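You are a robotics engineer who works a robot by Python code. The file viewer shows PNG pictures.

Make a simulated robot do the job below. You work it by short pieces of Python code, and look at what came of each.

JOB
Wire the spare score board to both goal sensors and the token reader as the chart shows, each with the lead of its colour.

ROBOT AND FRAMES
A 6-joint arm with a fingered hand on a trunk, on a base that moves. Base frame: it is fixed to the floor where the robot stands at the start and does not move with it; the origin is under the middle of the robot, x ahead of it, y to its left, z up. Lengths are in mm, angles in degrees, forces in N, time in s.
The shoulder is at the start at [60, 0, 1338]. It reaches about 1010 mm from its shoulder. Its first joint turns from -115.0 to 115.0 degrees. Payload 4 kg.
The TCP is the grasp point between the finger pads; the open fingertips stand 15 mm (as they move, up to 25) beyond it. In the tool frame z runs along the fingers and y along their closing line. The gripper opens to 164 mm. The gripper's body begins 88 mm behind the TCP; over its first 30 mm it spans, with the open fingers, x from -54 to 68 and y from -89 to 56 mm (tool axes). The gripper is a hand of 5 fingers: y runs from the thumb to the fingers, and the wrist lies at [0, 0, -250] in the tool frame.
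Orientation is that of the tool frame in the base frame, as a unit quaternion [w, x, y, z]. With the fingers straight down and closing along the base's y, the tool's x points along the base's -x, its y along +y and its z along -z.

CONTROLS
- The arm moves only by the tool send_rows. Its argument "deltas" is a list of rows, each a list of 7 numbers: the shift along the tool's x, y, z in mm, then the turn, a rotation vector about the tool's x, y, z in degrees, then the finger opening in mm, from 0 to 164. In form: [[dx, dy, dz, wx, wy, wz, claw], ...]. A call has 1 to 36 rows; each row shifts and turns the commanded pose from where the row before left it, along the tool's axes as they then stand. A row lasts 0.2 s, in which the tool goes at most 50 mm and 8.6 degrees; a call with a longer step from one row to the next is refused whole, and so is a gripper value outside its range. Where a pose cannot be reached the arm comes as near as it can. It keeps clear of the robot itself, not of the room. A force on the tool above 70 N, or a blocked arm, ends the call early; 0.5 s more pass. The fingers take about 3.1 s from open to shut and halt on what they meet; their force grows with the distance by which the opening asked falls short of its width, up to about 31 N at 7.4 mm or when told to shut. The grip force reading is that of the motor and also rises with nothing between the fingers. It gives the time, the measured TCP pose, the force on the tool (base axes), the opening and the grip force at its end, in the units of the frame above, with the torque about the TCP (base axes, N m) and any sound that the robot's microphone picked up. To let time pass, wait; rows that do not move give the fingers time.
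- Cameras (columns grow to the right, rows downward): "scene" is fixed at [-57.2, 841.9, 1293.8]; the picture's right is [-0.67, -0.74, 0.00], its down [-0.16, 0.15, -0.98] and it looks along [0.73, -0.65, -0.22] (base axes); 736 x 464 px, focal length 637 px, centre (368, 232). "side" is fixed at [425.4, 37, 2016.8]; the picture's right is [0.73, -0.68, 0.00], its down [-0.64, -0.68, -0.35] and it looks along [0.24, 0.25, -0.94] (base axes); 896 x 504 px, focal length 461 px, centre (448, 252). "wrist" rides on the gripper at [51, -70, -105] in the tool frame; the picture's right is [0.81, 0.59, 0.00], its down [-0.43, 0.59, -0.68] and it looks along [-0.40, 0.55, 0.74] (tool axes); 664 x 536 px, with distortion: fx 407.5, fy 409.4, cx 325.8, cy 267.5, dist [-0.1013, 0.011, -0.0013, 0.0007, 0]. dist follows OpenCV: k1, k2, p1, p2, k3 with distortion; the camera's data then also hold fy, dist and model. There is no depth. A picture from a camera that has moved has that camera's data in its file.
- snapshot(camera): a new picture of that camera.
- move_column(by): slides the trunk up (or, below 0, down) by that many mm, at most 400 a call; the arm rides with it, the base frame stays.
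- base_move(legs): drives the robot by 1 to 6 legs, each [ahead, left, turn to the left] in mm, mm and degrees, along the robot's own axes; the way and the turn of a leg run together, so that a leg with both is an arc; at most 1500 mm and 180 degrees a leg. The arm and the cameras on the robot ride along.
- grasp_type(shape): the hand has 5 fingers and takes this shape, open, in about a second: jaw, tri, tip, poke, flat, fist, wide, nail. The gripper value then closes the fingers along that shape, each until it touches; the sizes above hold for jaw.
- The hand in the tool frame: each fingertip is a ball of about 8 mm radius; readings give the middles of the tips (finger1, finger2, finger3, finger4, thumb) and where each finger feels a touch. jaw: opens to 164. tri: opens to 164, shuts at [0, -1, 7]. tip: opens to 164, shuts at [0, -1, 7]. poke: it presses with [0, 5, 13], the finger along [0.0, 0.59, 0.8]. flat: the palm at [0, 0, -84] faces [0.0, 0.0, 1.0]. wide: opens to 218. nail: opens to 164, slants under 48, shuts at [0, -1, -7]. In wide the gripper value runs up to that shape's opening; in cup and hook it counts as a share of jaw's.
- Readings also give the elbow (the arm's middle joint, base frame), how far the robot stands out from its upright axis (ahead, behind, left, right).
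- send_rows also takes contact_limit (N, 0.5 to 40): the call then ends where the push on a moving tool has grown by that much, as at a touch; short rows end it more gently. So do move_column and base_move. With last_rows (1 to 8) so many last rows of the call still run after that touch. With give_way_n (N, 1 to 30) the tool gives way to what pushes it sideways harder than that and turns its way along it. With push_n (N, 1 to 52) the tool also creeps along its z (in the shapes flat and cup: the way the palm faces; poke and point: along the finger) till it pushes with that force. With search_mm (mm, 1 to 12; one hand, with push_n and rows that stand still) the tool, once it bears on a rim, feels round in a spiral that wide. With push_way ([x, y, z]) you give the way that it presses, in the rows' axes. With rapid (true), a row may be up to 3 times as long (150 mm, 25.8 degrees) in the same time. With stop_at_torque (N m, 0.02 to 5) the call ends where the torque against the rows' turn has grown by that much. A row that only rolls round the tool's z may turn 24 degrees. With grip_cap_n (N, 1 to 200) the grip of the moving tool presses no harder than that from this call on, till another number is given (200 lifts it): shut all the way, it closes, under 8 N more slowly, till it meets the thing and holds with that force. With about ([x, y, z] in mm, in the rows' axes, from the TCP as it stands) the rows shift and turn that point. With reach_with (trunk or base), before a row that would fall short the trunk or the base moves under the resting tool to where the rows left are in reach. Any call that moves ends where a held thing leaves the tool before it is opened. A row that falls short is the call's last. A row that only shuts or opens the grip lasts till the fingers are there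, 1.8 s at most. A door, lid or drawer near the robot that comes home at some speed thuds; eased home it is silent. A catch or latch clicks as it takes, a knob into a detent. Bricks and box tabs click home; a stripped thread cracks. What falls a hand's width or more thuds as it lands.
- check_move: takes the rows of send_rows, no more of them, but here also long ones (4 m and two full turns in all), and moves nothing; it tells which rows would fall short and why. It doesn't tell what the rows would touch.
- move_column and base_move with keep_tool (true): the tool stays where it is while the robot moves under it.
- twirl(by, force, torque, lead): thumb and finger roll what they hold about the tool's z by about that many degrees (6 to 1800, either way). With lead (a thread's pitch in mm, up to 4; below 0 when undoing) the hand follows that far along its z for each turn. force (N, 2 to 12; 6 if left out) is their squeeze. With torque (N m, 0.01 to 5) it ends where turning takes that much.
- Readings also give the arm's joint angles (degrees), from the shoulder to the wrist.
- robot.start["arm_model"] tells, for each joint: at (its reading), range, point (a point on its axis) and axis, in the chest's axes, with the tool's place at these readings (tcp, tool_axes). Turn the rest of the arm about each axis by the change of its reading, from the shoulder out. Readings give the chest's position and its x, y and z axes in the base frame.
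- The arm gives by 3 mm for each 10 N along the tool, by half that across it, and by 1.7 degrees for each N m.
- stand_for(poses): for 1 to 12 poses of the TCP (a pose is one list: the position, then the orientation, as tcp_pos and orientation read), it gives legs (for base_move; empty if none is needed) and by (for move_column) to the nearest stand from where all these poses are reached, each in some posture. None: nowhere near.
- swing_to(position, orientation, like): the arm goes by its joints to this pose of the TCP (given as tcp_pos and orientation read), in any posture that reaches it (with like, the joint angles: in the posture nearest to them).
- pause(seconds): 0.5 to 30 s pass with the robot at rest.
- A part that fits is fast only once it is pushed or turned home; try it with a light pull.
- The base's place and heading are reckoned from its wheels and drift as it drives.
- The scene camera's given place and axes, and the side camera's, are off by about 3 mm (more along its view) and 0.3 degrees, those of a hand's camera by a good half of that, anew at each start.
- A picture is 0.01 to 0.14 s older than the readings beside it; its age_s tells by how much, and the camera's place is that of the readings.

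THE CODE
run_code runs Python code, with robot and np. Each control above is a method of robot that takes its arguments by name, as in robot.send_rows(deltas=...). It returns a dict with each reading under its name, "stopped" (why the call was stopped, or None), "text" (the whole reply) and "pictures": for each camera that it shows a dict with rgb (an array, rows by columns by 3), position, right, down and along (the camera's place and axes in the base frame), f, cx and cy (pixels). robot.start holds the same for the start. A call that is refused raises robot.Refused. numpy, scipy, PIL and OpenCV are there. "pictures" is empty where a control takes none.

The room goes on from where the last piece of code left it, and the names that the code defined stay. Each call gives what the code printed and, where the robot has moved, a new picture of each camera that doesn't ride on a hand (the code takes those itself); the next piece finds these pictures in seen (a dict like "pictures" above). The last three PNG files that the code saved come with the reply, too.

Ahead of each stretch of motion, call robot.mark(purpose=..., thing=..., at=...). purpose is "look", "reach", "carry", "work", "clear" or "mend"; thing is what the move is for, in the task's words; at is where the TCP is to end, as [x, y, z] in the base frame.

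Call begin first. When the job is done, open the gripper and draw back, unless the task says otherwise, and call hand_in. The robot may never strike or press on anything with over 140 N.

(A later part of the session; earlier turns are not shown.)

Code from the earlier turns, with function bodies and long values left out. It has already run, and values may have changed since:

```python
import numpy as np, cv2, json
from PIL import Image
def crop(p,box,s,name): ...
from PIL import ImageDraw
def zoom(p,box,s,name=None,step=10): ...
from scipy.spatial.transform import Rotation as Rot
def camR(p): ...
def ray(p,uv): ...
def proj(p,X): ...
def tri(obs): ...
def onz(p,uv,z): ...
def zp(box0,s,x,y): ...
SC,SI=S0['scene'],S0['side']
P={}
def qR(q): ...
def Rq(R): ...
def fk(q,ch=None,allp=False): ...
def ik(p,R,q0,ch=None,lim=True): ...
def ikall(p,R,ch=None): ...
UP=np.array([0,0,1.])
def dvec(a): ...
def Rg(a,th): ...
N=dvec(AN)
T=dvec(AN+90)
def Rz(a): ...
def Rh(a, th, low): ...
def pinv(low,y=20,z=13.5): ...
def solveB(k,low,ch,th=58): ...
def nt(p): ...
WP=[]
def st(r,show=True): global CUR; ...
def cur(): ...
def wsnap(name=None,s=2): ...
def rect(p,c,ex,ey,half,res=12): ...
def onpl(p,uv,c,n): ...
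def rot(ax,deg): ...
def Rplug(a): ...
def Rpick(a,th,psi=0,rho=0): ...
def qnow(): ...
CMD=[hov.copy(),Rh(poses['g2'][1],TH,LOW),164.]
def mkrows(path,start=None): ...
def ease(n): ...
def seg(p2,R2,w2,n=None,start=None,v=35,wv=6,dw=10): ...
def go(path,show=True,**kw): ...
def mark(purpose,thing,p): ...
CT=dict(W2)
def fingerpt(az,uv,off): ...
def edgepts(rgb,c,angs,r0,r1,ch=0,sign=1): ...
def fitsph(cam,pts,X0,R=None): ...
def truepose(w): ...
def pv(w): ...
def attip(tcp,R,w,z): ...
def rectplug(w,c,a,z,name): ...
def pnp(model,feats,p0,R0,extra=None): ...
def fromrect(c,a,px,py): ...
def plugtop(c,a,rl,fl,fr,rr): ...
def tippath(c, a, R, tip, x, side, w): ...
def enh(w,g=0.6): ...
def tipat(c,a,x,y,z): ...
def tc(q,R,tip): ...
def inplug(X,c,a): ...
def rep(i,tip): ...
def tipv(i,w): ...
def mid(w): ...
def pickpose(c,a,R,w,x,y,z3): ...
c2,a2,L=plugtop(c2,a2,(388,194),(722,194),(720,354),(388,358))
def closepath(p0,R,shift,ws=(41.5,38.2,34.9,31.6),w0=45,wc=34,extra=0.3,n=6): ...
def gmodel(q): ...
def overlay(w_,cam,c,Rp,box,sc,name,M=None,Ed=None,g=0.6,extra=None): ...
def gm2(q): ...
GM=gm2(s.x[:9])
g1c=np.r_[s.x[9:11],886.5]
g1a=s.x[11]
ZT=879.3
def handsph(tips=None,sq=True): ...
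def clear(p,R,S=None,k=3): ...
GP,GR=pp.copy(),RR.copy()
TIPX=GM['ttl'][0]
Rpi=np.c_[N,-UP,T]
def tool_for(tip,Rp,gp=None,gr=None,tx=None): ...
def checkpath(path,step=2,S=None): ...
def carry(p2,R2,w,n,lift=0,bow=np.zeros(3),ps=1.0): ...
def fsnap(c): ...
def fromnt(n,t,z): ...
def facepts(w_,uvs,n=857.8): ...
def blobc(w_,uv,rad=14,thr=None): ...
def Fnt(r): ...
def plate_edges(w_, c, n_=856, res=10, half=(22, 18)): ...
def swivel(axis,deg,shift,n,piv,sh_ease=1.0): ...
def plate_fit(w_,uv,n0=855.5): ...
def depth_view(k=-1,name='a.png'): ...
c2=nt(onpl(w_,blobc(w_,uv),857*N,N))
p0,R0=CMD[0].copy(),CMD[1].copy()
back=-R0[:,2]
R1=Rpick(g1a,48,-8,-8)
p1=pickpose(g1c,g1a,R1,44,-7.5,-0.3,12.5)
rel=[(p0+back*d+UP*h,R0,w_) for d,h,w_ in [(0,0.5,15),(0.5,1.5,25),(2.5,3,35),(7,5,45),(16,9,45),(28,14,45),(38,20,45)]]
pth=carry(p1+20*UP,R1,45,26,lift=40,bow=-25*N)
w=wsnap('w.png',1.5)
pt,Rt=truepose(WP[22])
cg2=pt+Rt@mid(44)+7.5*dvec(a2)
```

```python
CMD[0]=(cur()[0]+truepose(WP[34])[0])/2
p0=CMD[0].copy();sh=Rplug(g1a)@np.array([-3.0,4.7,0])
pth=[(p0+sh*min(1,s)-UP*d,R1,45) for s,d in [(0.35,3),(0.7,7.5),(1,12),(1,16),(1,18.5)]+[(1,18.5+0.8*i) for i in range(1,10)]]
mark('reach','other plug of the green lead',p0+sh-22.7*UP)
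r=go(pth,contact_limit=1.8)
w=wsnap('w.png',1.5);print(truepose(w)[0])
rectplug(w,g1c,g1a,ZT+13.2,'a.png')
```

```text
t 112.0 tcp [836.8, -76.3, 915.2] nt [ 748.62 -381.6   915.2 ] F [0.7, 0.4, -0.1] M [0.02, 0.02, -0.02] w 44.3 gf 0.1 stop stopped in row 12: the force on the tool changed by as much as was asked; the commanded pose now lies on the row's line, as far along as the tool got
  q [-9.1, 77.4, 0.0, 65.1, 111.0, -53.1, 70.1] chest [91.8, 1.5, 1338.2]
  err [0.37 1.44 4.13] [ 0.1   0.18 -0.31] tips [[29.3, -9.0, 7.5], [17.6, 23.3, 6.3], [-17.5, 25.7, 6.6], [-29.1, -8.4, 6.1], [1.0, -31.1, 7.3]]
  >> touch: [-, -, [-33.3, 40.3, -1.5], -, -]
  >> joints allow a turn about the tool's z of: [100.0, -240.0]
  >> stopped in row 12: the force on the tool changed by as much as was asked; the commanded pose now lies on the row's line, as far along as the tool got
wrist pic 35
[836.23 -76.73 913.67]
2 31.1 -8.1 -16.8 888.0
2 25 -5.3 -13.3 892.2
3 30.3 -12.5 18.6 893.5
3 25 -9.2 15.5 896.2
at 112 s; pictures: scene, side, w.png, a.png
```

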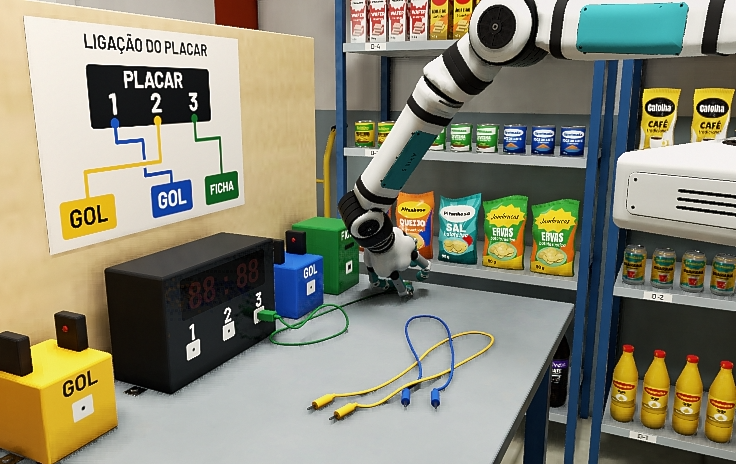

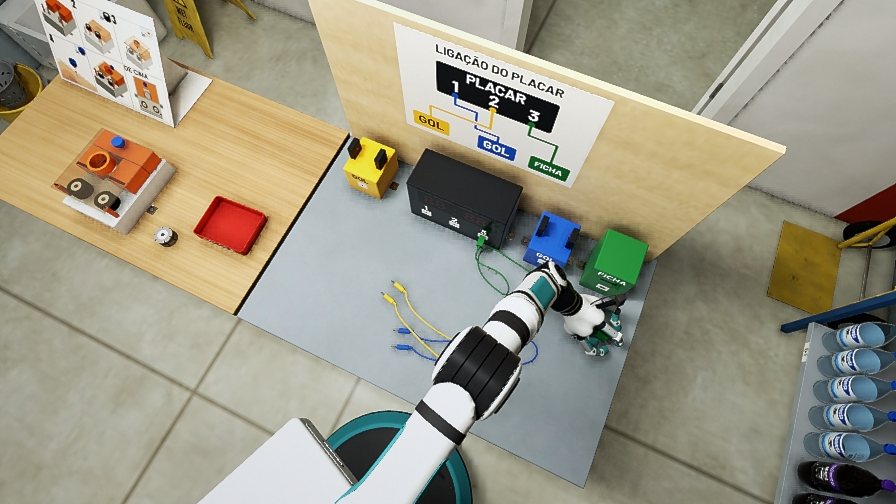

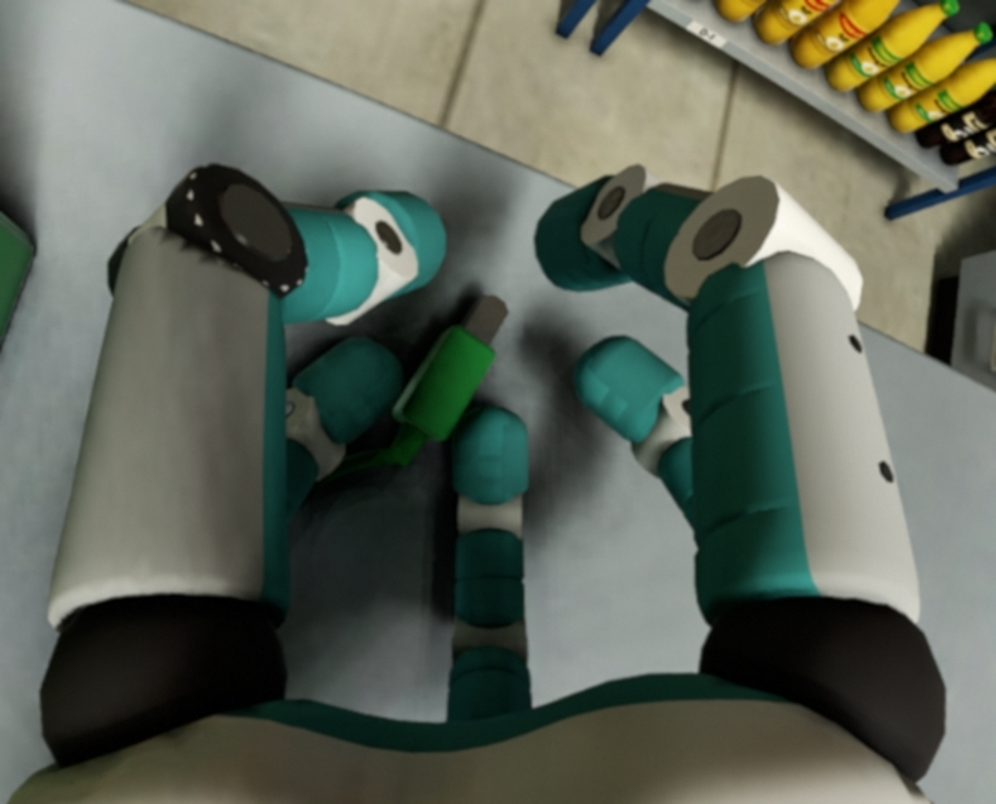

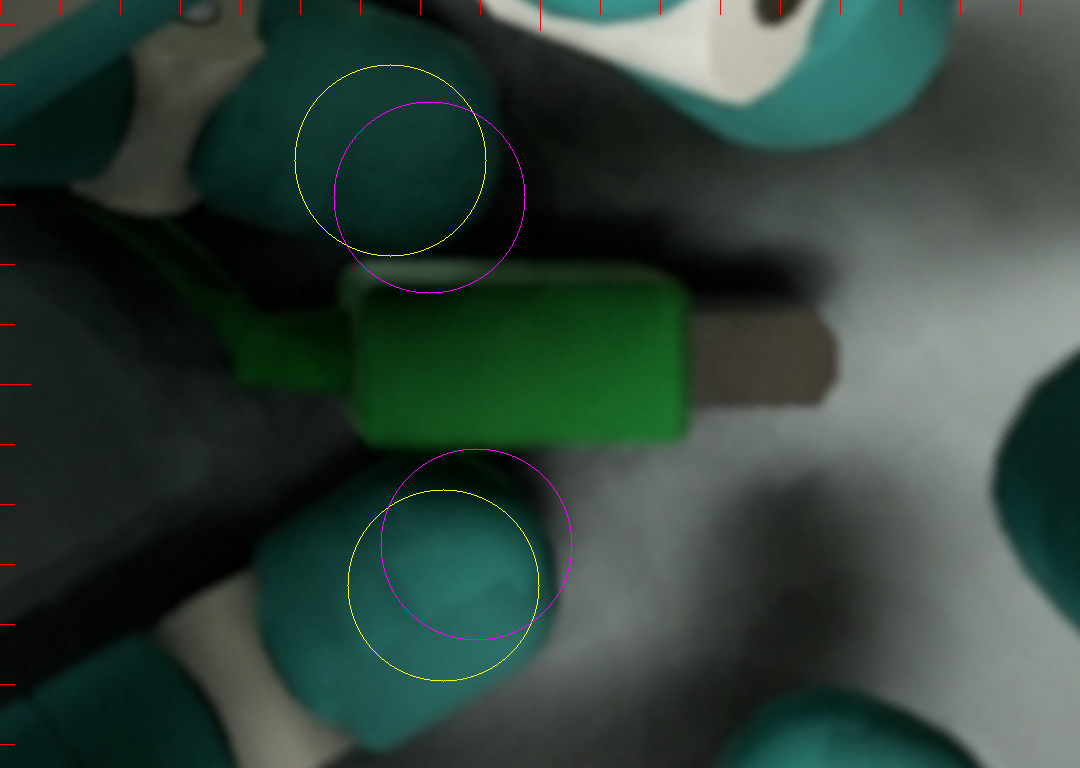

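```python
p0=CMD[0].copy();CMD[1]=R1.copy()
pth=closepath(p0,R1,Rplug(g1a)@np.array([-1.2,0,0]),n=3)
mark('reach','other plug of the green lead',pth[-1][0])
r=go(pth,grip_cap_n=20)
w=wsnap('w.png',1.5)
im=Image.new('RGB',(1600,960));im.paste(zoom(enh(WP[23]),(240,150,400,342),5),(0,0));im.paste(zoom(enh(w),(240,150,400,342),5),(800,0));im.save('a.png')
```

```text
t 118.2 tcp [837.1, -77.2, 910.6] nt [ 748.57 -382.55  910.6 ] F [-0.4, 0.3, 0.1] M [-0.02, 0.03, 0.0] w 34.0 gf 19.6 stop None
  q [-9.2, 78.0, 0.0, 64.6, 110.9, -53.2, 70.3] chest [91.9, 1.4, 1338.2]
  err [ 0.4  -2.1  -0.24] [-0.02  0.13 -0.22] tips [[7.2, -3.5, -3.2], [6.4, 8.6, -0.3], [-3.0, 14.1, 0.5], [-12.5, -9.6, -0.8], [0.3, -13.3, 0.2]]
  >> mean force: [0.52, 0.04, -0.05]
  >> touch: [-, -, [-4.1, 9.1, 0.5], [-10.5, -5.8, 1.2], -]
  >> joints allow a turn about the tool's z of: [100.0, -240.0]
wrist pic 36
at 118 s; pictures: scene, side, w.png, a.png
```

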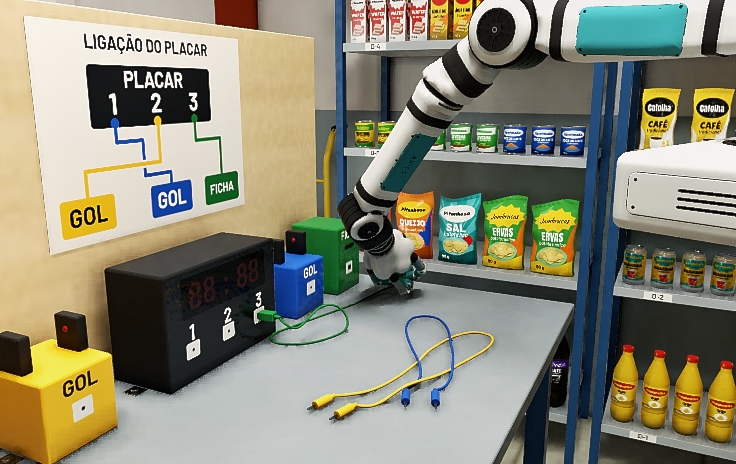

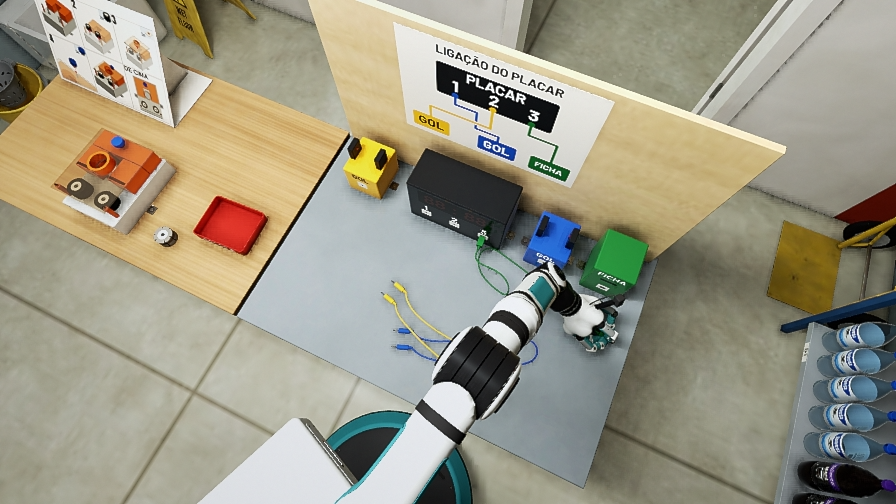

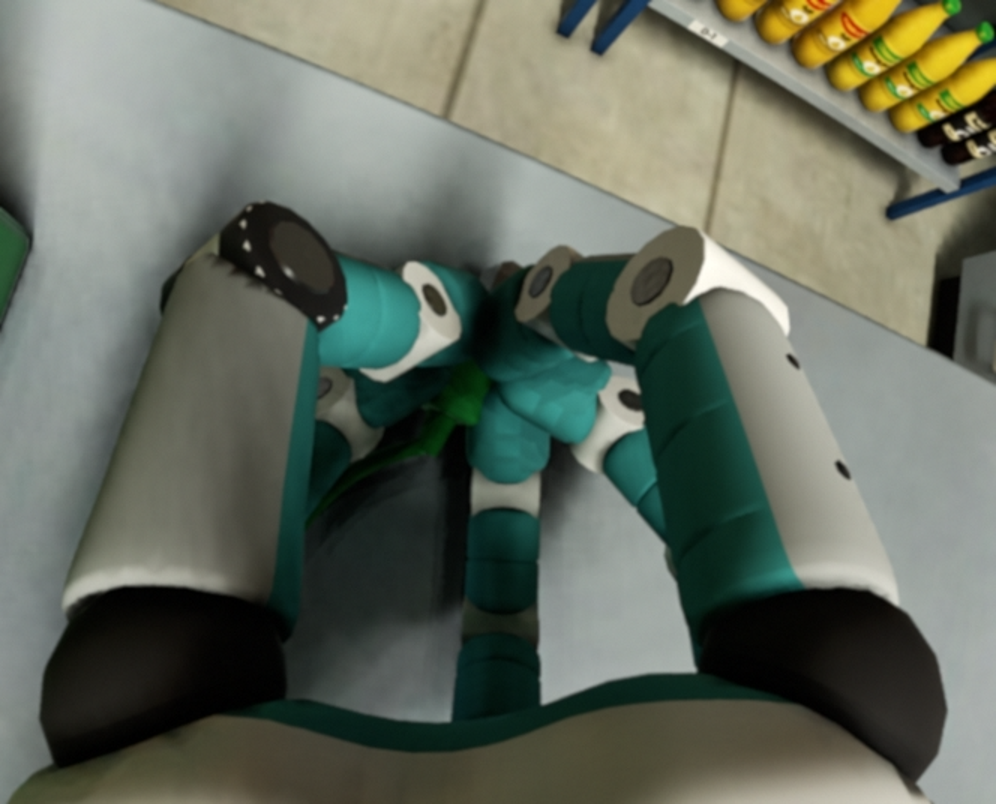

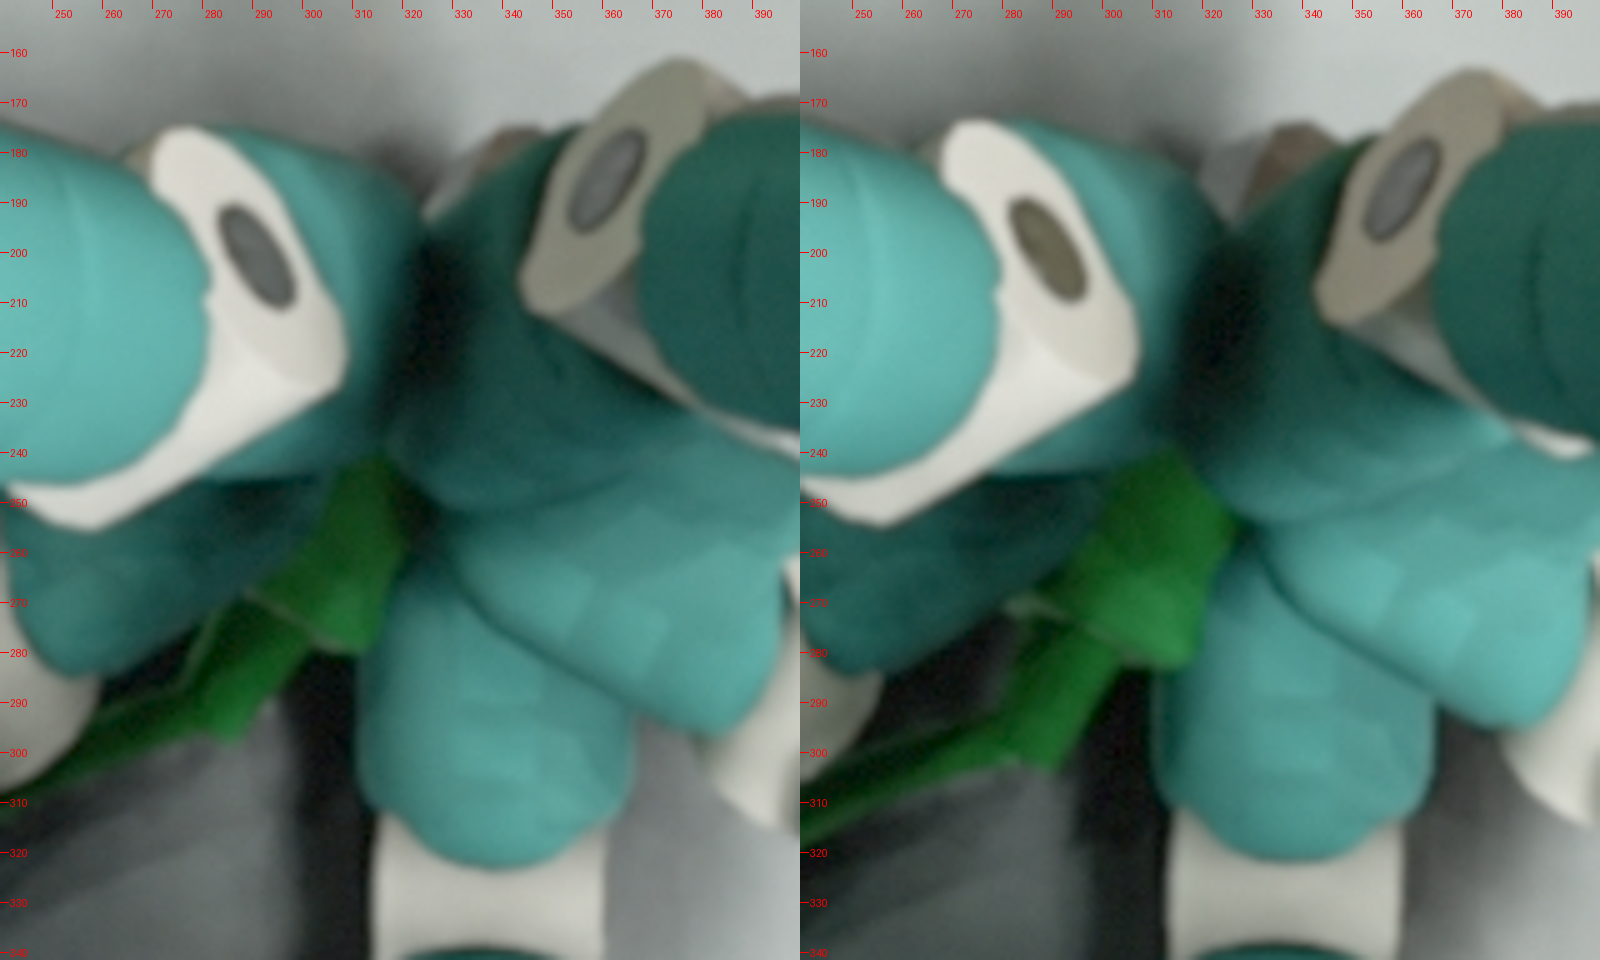

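```python
GP0,GR0=GP.copy(),GR.copy()
W36=WP[36]
a=overlay(WP[24],CT,GP,GR,(265,160,365,315),6,None);b=overlay(W36,CT,GP,GR,(265,160,365,315),6,None);c=zoom(enh(W36,0.5),(265,160,365,315),6)
im=Image.new('RGB',(1800,930));[im.paste(x,(600*i,0)) for i,x in enumerate([a,b,c])];im.save('a.png')
a=zoom(enh(W36,0.5),(270,235,335,310),12);b=zoom(enh(W36,0.5),(310,160,365,205),14)
im=Image.new('RGB',(1560,900));im.paste(a,(0,0));im.paste(b,(785,0));im.save('b.png')
sd=fsnap('side');sc=fsnap('scene');p,R=cur()
u=proj(sd,p);a=zoom(sd,(int(u[0])-30,int(u[1])-30,int(u[0])+30,int(u[1])+30),13)
u=proj(sc,p);b=zoom(sc,(int(u[0])-30,int(u[1])-30,int(u[0])+30,int(u[1])+30),13)
im=Image.new('RGB',(1560,780));im.paste(a,(0,0));im.paste(b,(780,0));im.save('c.png')
```

```text
at 121 s; pictures: a.png, b.png, c.png
```

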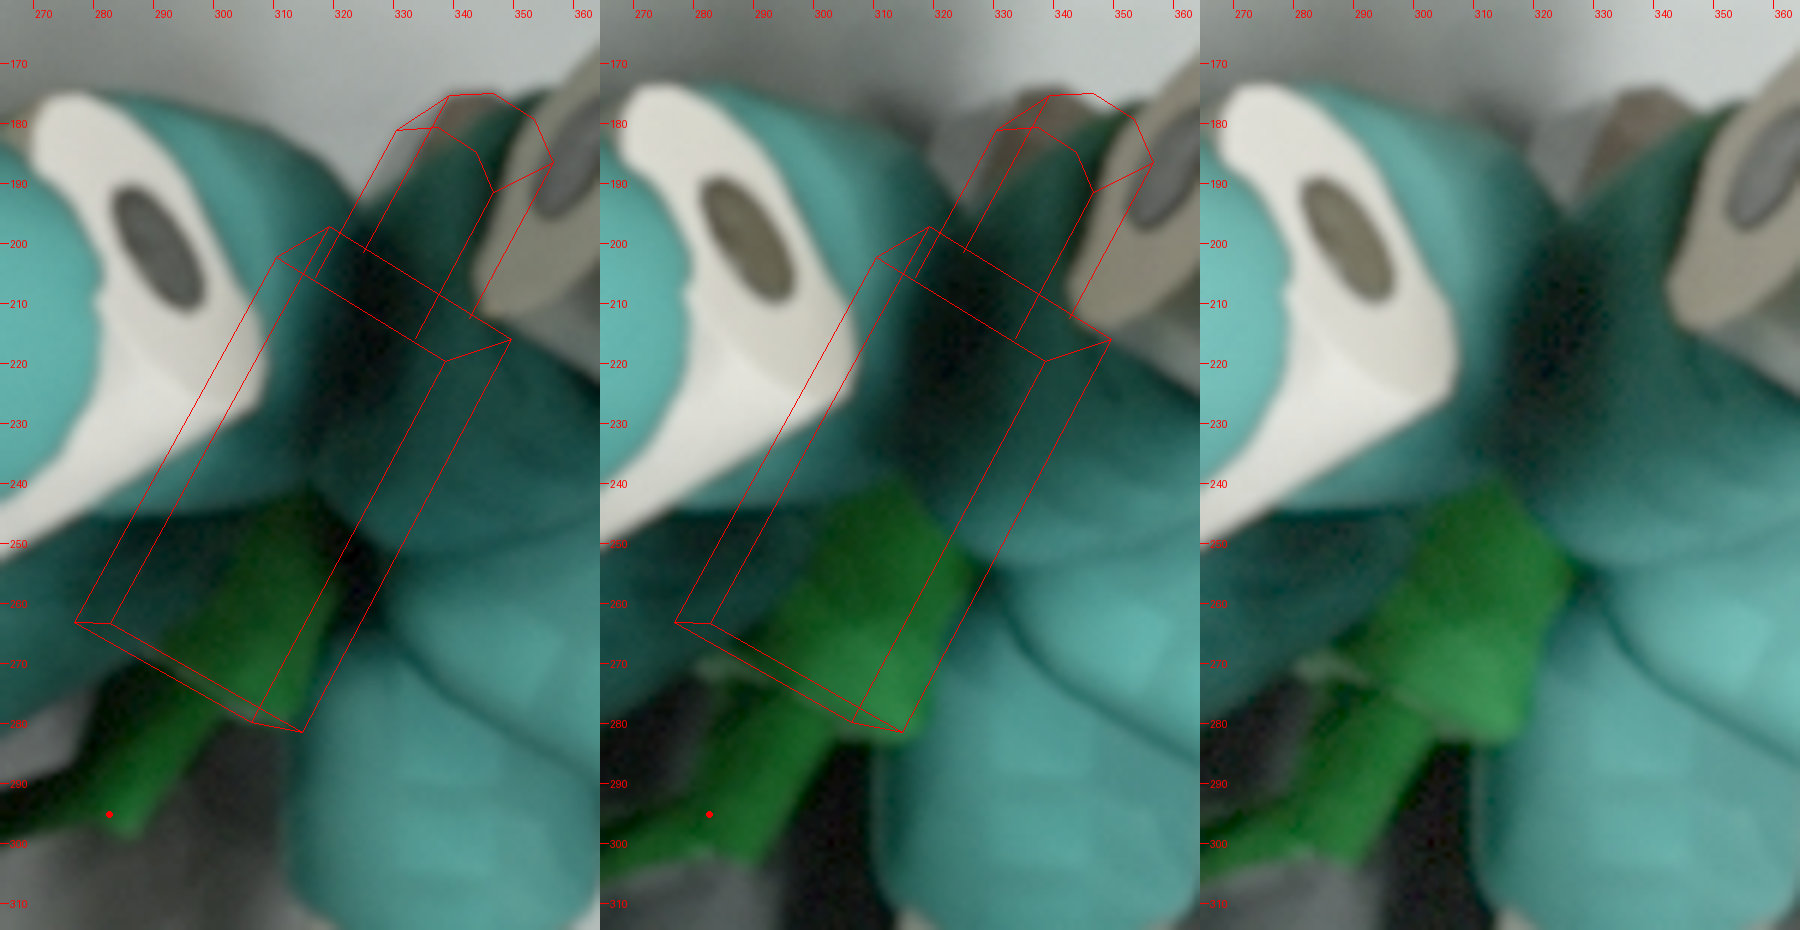

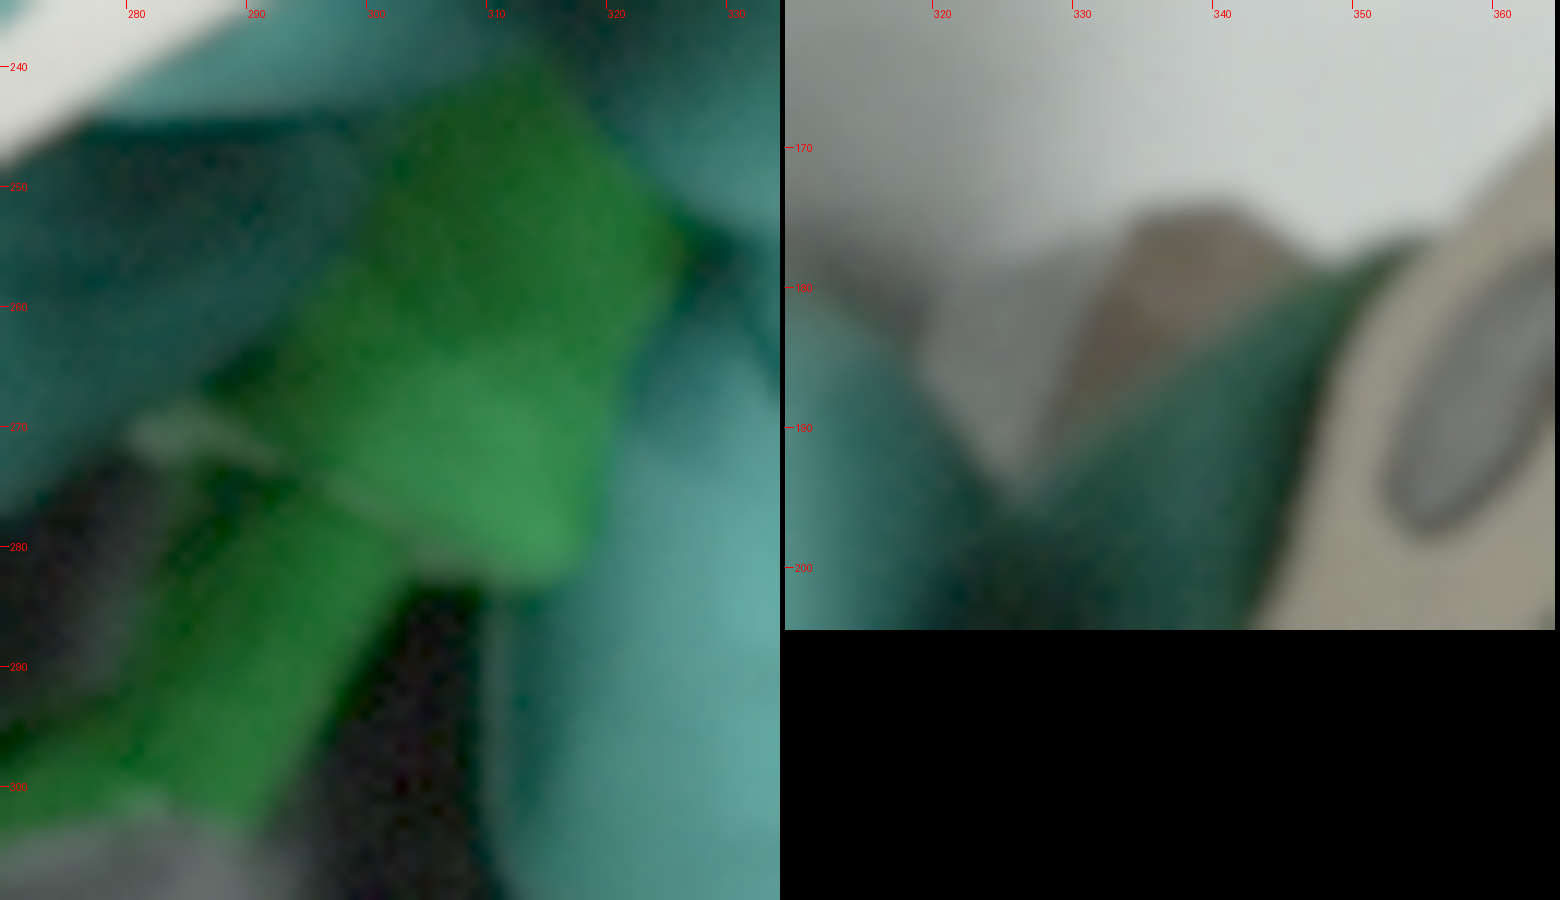

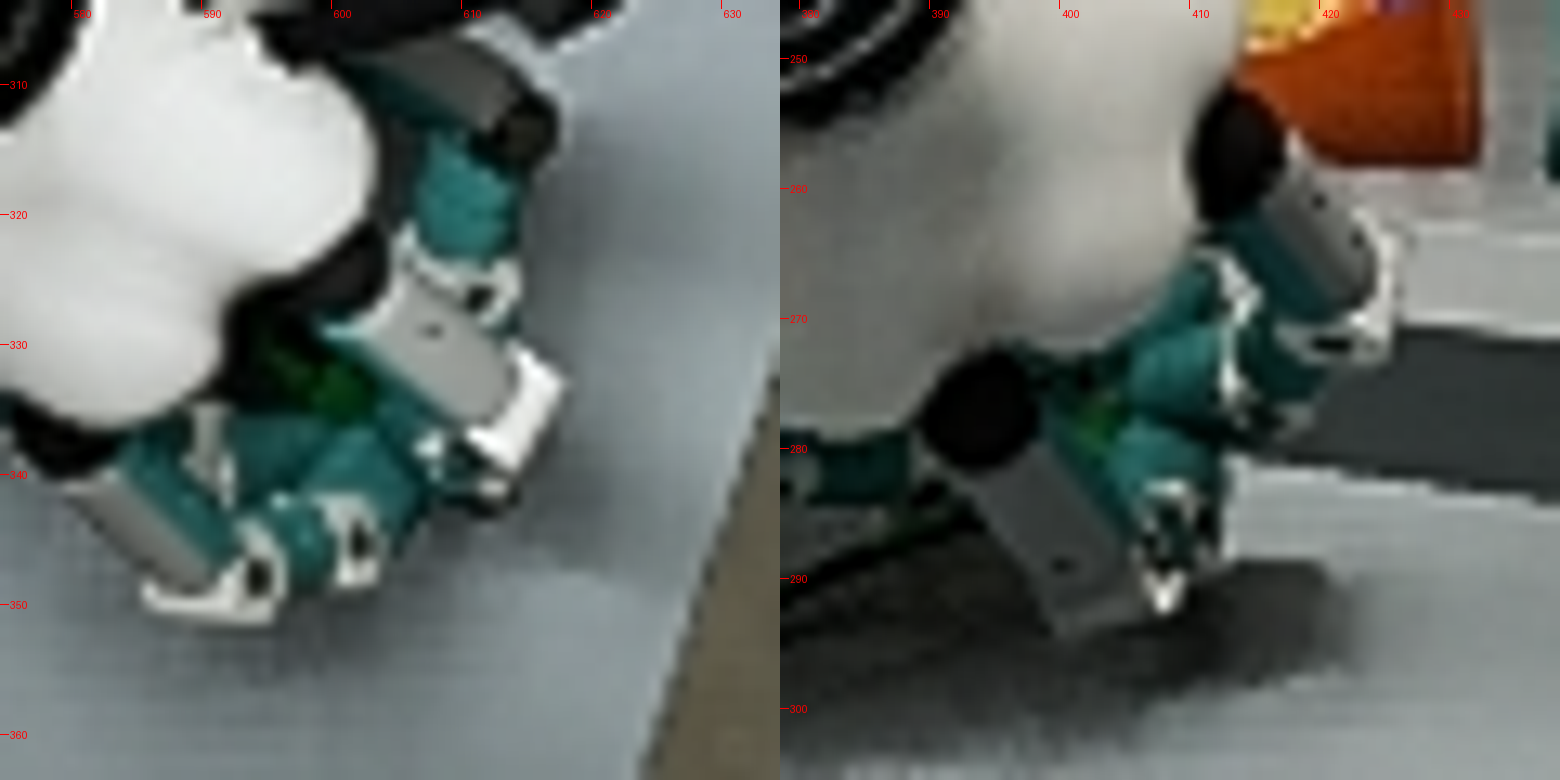

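```python
feats={'ntl':(334,174.8),'ttl':(341.5,173.8),'nbl':(320.5,179.5),'rel':(285,301),'rtr':(317.3,284.5),'rbl':(278.5,269.5)}
tips=np.array(CUR['fingertips']);tch=[np.array(CUR['touch'][2]),np.array(CUR['touch'][3])]
def lineres(A,B,uv):
    a,b=proj(CT,A),proj(CT,B);d=(b-a)/np.linalg.norm(b-a);return np.cross(d,np.array(uv)-a)
def ex(c,R):
    return np.array([lineres(c+R@GM['ntl'],c+R@GM['0tl'],(327.5,192)),lineres(c+R@GM['rtl'],c+R@GM['rtr'],(300,276.3)),lineres(c+R@GM['ttl'],c+R@GM['ttr'],(347,177.5))])
gp,gr,res,sdv=pnp(GM,feats,GP0,GR0,ex)
print(gp,res.round(1),sdv)
print('rot vs last (plug axes)',np.degrees(Rot.from_matrix(GR0.T@gr).as_rotvec()))
for nm,x in [('t3',tips[2]),('t4',tips[3]),('c3',tch[0]),('c4',tch[1]),('f1',tips[0]),('f2',tips[1]),('th',tips[4])]: print(nm,gr.T@(x-gp))
print('last');
for nm,x in [('t3',[-3.5,14.9,1]),('t4',[-12.3,-9,0]),('c4',[-9,-6.2,6])]: print(nm,GR0.T@(np.array(x)-GP0))
pt,Rt=truepose(W36)
print('world centre',inplug(pt+Rt@gp,g1c,g1a),'rot',np.degrees(Rot.from_matrix(Rplug(g1a).T@Rt@gr).as_rotvec()))
print('low corners',[(k,round((pt+Rt@(gp+gr@GM[k]))[2]-ZT,1)) for k in ('fbr','fbl','rbr','rbl','tbl','tbr')])
overlay(W36,CT,gp,gr,(265,160,365,315),6,'a.png')
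```

```text
[-9.65  3.95 12.46] [-0.3  0.3 -0.6  0.2  1.9  0.4  1.4 -0.   1.2  0.4 -2.5 -1.1 -1.  -0.3 -0. ] [0.23 0.28 0.45 0.89 0.68 0.65]
rot vs last (plug axes) [5.96 0.87 5.47]
t3 [ -6.62 -11.97  10.16]
t4 [-7.62 13.56 11.2 ]
c3 [-6.04 -6.92 10.77]
c4 [-5.89  9.3  10.06]
f1 [ 2.18  0.54 24.07]
f2 [  0.5  -10.37  18.28]
th [ 2.55 12.23 19.77]
last
t3 [ -6.75 -13.56   9.71]
t4 [-9.39 11.48 13.69]
c4 [-3.46  8.56 10.37]
world centre [ 4.14  1.56 13.49] rot [ 5.02 -4.37  9.96]
low corners [('fbr', np.float64(7.4)), ('fbl', np.float64(8.5)), ('rbr', np.float64(5.2)), ('rbl', np.float64(6.2)), ('tbl', np.float64(10.2)), ('tbr', np.float64(10.0))]
at 121 s; pictures: a.png
```

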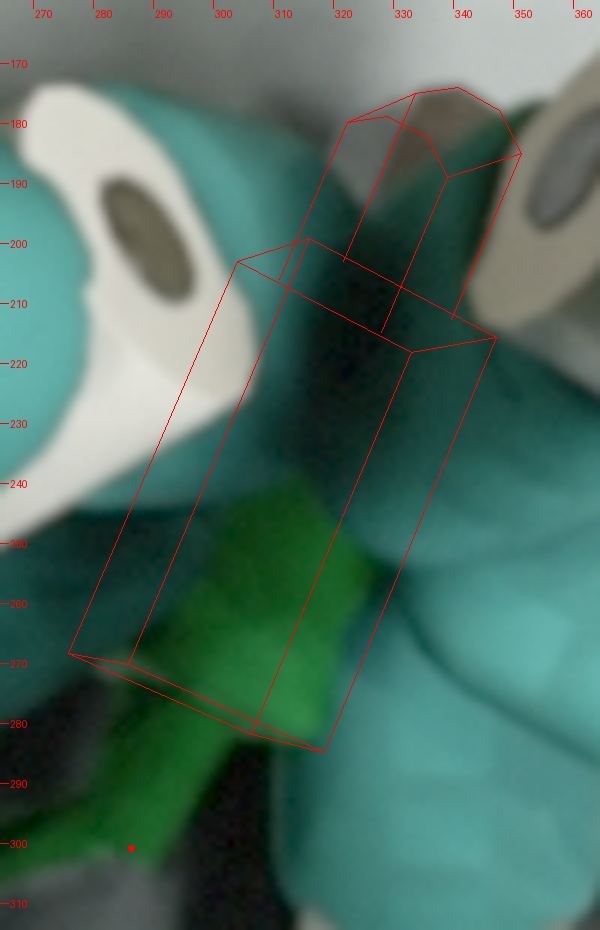

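```python
for k,uv in [(26,(470,75)),(27,(453,106))]:
    w_=WP[k];pf=plate_fit(w_,uv)
    sz=np.array([(b[2]/28.4+b[3]/24.4)/2 for b in pf]);ns=np.array([b[0] for b in pf]);n1=np.polyval(np.polyfit(sz,ns,1),1.0)
    h2_=nt(onpl(w_,blobc(w_,uv),n1*N,N));pt,Rt=truepose(w_)
    tip=pt+Rt@(GP0+GR0@[TIPX,0,0])
    print(k,'hole2',h2_,'hole3',h2_-[0,80,0],'tip',nt(tip),'plug rot',np.degrees(Rot.from_matrix(np.c_[N,T,UP].T@Rt@GR0@Rpi.T@np.c_[N,T,UP]).as_rotvec()),'tcp',nt(pt))
pt,Rt=truepose(WP[25]);print(nt(pt))
print(facepts(WP[25],[(352,101.5),(371.5,116.5),(361,126.5),(342.5,113.5)],856))
```

```text
26 hole2 [855.5   62.86 929.36] hole3 [855.5  -17.14 929.36] tip [849.82 -17.56 929.15] plug rot [ 2.04  1.92 -0.08] tcp [821.03   0.25 932.1 ]
27 hole2 [854.4   62.27 929.84] hole3 [854.4  -17.73 929.84] tip [857.96 -18.75 930.74] plug rot [ 1.98  1.99 -0.09] tcp [829.18  -0.93 933.7 ]
[799.99   7.02 941.82]
[[856.    -8.92 925.18]
 [856.    -9.56 934.75]
 [856.   -21.72 934.56]
 [856.   -21.79 925.15]]
at 121 s; pictures: none, as the robot has not moved
```

```python
GP,GR=gp.copy(),gr.copy()
hg=fromnt([856,-333.2-5.5,928.3]) if 0 else 856*N+(-338.5)*T+928.3*UP
for al in [(0,0),(2,2),(3,3)]:
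    Rpa=rot(T,al[0])@rot(N,al[1])@Rpi
    pi_,Ri=tool_for(hg,Rpa)
    print(al,nt(pi_),np.array([nt(Ri[:,i]) for i in range(3)]).round(2).tolist(),clear(pi_,Ri,None,5))
p_,R_=tool_for(856*N-17*T+929.4*UP,rot(T,2)@rot(N,2)@Rpi,GP0,GR0);print('last',nt(p_),np.array([nt(R_[:,i]) for i in range(3)]).round(2).tolist(),clear(p_,R_,None,5))
print(nt(P['sg']),nt(P['sb']),nt(P['s3']))
```

```text
(0, 0) [ 828.12 -322.3   928.3 ] [[0.66, 0.65, 0.37], [-0.26, -0.26, 0.93], [0.7, -0.71, -0.01]] [(-22.0, 'cam', 'table'), (-10.6, 'mj4', 'table'), (-6.6, 'wrist', 'table'), (-6.3, 'body', 'table'), (-4.2, 'base4', 'table')]
(2, 2) [ 828.15 -322.31  929.84] [[0.68, 0.64, 0.37], [-0.23, -0.3, 0.93], [0.7, -0.71, -0.05]] [(-14.8, 'cam', 'table'), (-7.1, 'mj4', 'table'), (0.3, 'body', 'table'), (1.6, 'base4', 'table'), (6.5, 'body', 'table')]
(3, 3) [ 828.2  -322.33  930.61] [[0.68, 0.63, 0.37], [-0.21, -0.31, 0.93], [0.7, -0.71, -0.08]] [(-11.2, 'cam', 'table'), (-5.3, 'mj4', 'table'), (3.7, 'body', 'table'), (4.6, 'base4', 'table'), (8.3, 'dj0', 'green')]
last [827.2    0.79 932.37] [[0.72, 0.59, 0.37], [-0.15, -0.39, 0.91], [0.68, -0.71, -0.19]] [(1.8, 'mj4', 'table'), (4.6, 'cam', 'table'), (8.7, 'dj0', 'score'), (9.5, 'mj0', 'score'), (14.6, 'dj4', 'table')]
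[ 857.88 -333.23  926.27] [ 857.57 -177.83  927.1 ] [857.85 -10.98 929.14]
at 121 s; pictures: none, as the robot has not moved
```

```python
hg=855.7*N-338.7*T+928.3*UP
Ssq=handsph(np.array([[7.0,-3.4,-1.5],[5.5,7.7,-0.5],[-3.2,14.4,0.7],[-12.4,-9.3,-0.4],[0.1,-12,0.6]]))
p_,R_=tool_for(858*N-18.7*T+930.7*UP,rot(T,2)@rot(N,2)@Rpi,GP0,GR0);print('last at contact',clear(p_,R_,Ssq,5))
for y_,p__,r_ in [(0,12,4),(3,12,4),(5,12,4),(4,10,5),(4,14,4),(4,12,5),(4,9,6),(4,16,3)]:
    Rpa=rot(UP,y_)@rot(T,p__)@rot(N,r_)@Rpi
    pi_,Ri=tool_for(hg+4.5*N,Rpa)
    print((y_,p__,r_),nt(pi_),clear(pi_,Ri,Ssq,5))
sd=fsnap('side');sc=fsnap('scene');pt,Rt=cur()
cw=pt+Rt@np.array([56,-77,-113.])
u=proj(sd,cw);a=zoom(enh(sd),(int(u[0])-30,int(u[1])-25,int(u[0])+25,int(u[1])+30),14)
d=ImageDraw.Draw(a);rr=21*461/((cw-sd['position'])@sd['along'])*14;c_=(u-[int(u[0])-30,int(u[1])-25]+.5)*14;d.ellipse([c_[0]-rr,c_[1]-rr,c_[0]+rr,c_[1]+rr],outline=(255,0,0));a.save('a.png')
```

```text
last at contact [(3.7, 'mj4', 'table'), (5.7, 'dj0', 'score'), (5.9, 'cam', 'table'), (7.6, 'mj0', 'score'), (15.3, 'tip0', 'score')]
(0, 12, 4) [ 833.16 -322.54  935.21] [(0.0, 'cam', 'table'), (2.1, 'dj0', 'green'), (3.7, 'mj4', 'table'), (10.2, 'dj1', 'green'), (11.5, 'tip0', 'green')]
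(3, 12, 4) [ 832.35 -323.98  935.21] [(0.0, 'cam', 'table'), (3.7, 'mj4', 'table'), (4.3, 'dj0', 'green'), (11.5, 'dj1', 'green'), (12.6, 'tip0', 'green')]
(5, 12, 4) [ 831.86 -324.96  935.21] [(0.0, 'cam', 'table'), (3.7, 'mj4', 'table'), (5.8, 'dj0', 'green'), (12.3, 'dj1', 'green'), (13.4, 'tip0', 'green')]
(4, 10, 5) [ 831.93 -324.5   934.54] [(0.8, 'cam', 'table'), (3.0, 'mj4', 'table'), (5.2, 'dj0', 'green'), (13.0, 'dj1', 'green'), (13.1, 'tip0', 'green')]
(4, 14, 4) [ 832.36 -324.45  936.15] [(2.0, 'cam', 'table'), (4.8, 'dj0', 'green'), (5.5, 'mj4', 'table'), (10.6, 'dj1', 'green'), (12.8, 'tip0', 'green')]
(4, 12, 5) [ 832.16 -324.49  935.48] [(2.7, 'cam', 'table'), (4.8, 'mj4', 'table'), (4.9, 'dj0', 'green'), (11.8, 'dj1', 'green'), (12.9, 'tip0', 'green')]
(4, 9, 6) [ 831.87 -324.54  934.34] [(2.5, 'cam', 'table'), (3.3, 'mj4', 'table'), (5.2, 'dj0', 'green'), (13.1, 'tip0', 'green'), (13.5, 'dj1', 'green')]
(4, 16, 3) [ 832.57 -324.42  936.8 ] [(1.4, 'cam', 'table'), (4.8, 'dj0', 'green'), (6.2, 'mj4', 'table'), (9.5, 'dj1', 'green'), (12.6, 'tip0', 'green')]
at 123 s; pictures: a.png
```

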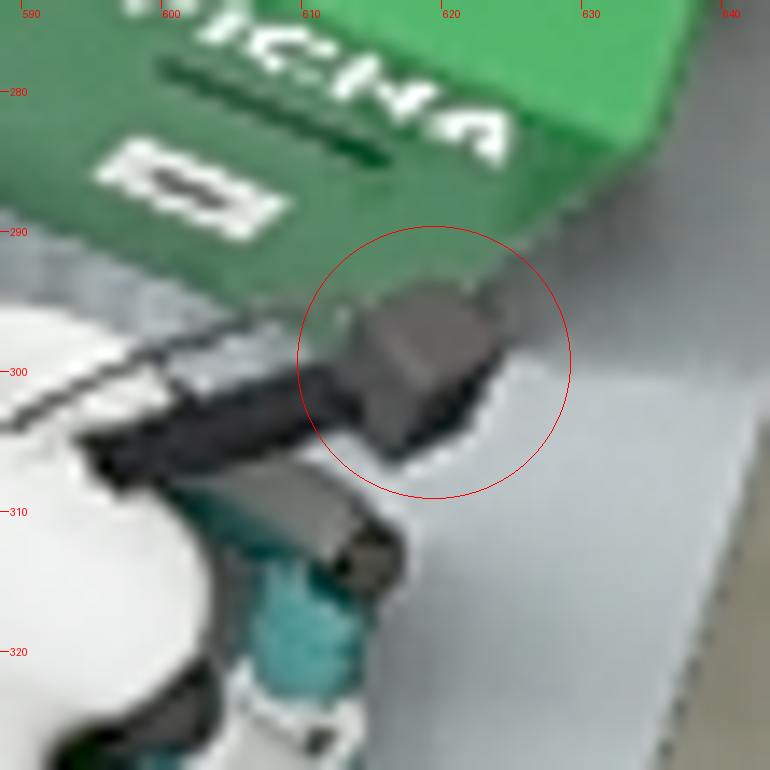

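```python
Rpa=rot(UP,4)@rot(T,11)@rot(N,4)@Rpi
ax=Rpa[:,0]
pre,Rpre=tool_for(hg-22*N+7*UP,Rpa)
print(np.degrees(Rot.from_matrix(CMD[1].T@Rpre).magnitude()))
pth=carry(pre,Rpre,0,22,lift=30,bow=-15*N,ps=1.2)
checkpath(pth,2,Ssq)
print([nt(onz(SI,u,ZT+2)).round(0) for u in [(530,271),(545,284),(560,298),(575,309),(590,322)]])
```

```text
131.1145564985061
max step 7.1 9.5
0 [ 749. -380.  913.] [-10.  79.  64. 110. -54.  69.] 0.0 [(7.9, 'dj2', 'table'), (10.6, 'mj2', 'table')]
2 [ 748. -378.  918.] [-11.  79.  65. 106. -56.  67.] 0.0 [(13.3, 'dj2', 'table'), (14.5, 'mj2', 'table')]
4 [ 748. -375.  926.] [-12.  79.  67. 102. -58.  64.] 0.0 [(18.0, 'mj3', 'table'), (19.1, 'dj3', 'table')]
6 [ 749. -371.  936.] [-13.  79.  69.  95. -61.  59.] 0.0 [(19.0, 'mj3', 'table'), (24.2, 'dj3', 'table')]
8 [ 752. -364.  947.] [-14.  79.  73.  85. -64.  52.] 0.0 [(20.4, 'mj3', 'table'), (24.5, 'cam', 'green')]
10 [ 759. -356.  954.] [-15.  79.  77.  74. -67.  45.] 0.0 [(21.7, 'mj3', 'table'), (29.6, 'cam', 'blue')]
12 [ 769. -348.  956.] [-14.  79.  81.  63. -69.  36.] 0.0 [(22.7, 'mj3', 'table'), (28.6, 'cam', 'blue')]
14 [ 780. -340.  953.] [-13.  79.  83.  52. -70.  27.] 0.0 [(23.7, 'mj3', 'table'), (30.2, 'mj4', 'table')]
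16 [ 791. -333.  949.] [-12.  79.  85.  44. -69.  19.] 0.0 [(20.6, 'mj4', 'table'), (25.1, 'mj3', 'table')]
18 [ 798. -329.  945.] [-11.  79.  86.  38. -68.  14.] 0.0 [(14.6, 'mj4', 'table'), (16.3, 'cam', 'table')]
20 [ 803. -326.  943.] [-10.  79.  86.  34. -67.  10.] 0.0 [(8.8, 'cam', 'table'), (11.1, 'mj4', 'table')]
21 [ 805. -324.  942.] [-10.  79.  86.  33. -66.   9.] 0.0 [(6.1, 'cam', 'table'), (9.8, 'mj4', 'table')]
every row is in reach
fingertips at the last pose, as now bent (base frame): [[868.0, 5.0, 941.0], [871.0, 0.0, 951.0], [869.0, -12.0, 954.0], [863.0, -11.0, 929.0], [868.0, 1.0, 929.0]]
[array([ 832., -161.,  881.]), array([ 815., -209.,  881.]), array([ 797., -256.,  881.]), array([ 786., -300.,  881.]), array([ 771., -345.,  881.])]
at 125 s; pictures: scene, side
```

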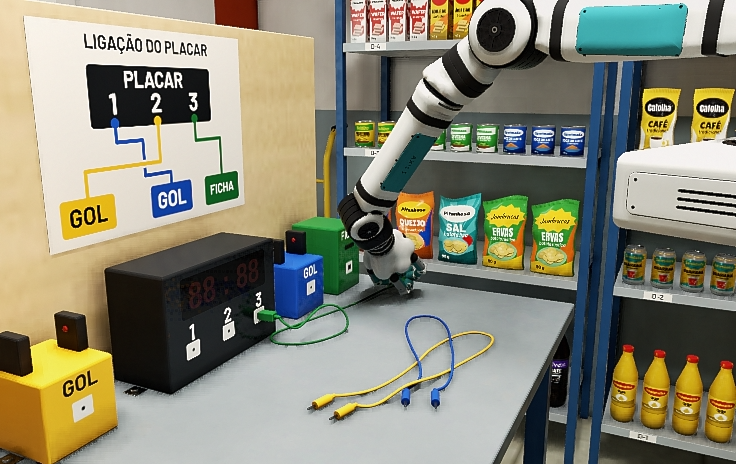

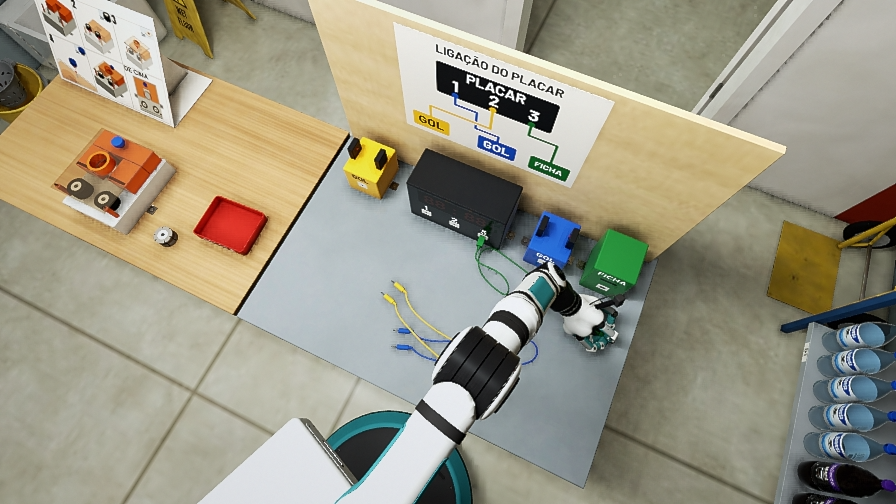

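```python
pth=carry(pre,Rpre,0,25,lift=30,bow=-15*N,ps=1.2)
mark('carry','green lead plug to the token reader socket',pre)
r=go(pth)
w=wsnap('w.png',2)
sd=fsnap('side');u=proj(sd,P['sg']);zoom(enh(sd),(int(u[0])-50,int(u[1])-20,int(u[0])+25,int(u[1])+50),14,'sd.png')
overlay(w,CT,GP,GR,(265,90,405,315),4,'a.png')
```

```text
t 130.3 tcp [869.1, -4.5, 941.2] nt [ 805.28 -326.93  941.2 ] F [0.6, -0.2, 0.6] M [-0.01, 0.01, -0.02] w 21.4 gf 20.3 stop None
  q [-9.6, 78.6, 0.0, 86.6, 33.0, -66.9, 8.8] chest [91.7, 1.4, 1338.2]
  err [ 0.72 -2.36 -0.53] [ 0.06 -0.36 -0.36] tips [[5.9, -3.0, -0.6], [4.9, 6.9, 2.0], [-3.9, 13.2, 4.5], [-11.0, -10.5, 3.1], [-0.2, -11.2, 2.9]]
  >> touch: [-, -, [-3.0, 8.7, 3.0], [-8.3, -8.0, 4.0], -]
  >> joints allow a turn about the tool's z of: [160.0, -180.0]
wrist pic 37
at 131 s; pictures: scene, side, w.png, sd.png, a.png
```

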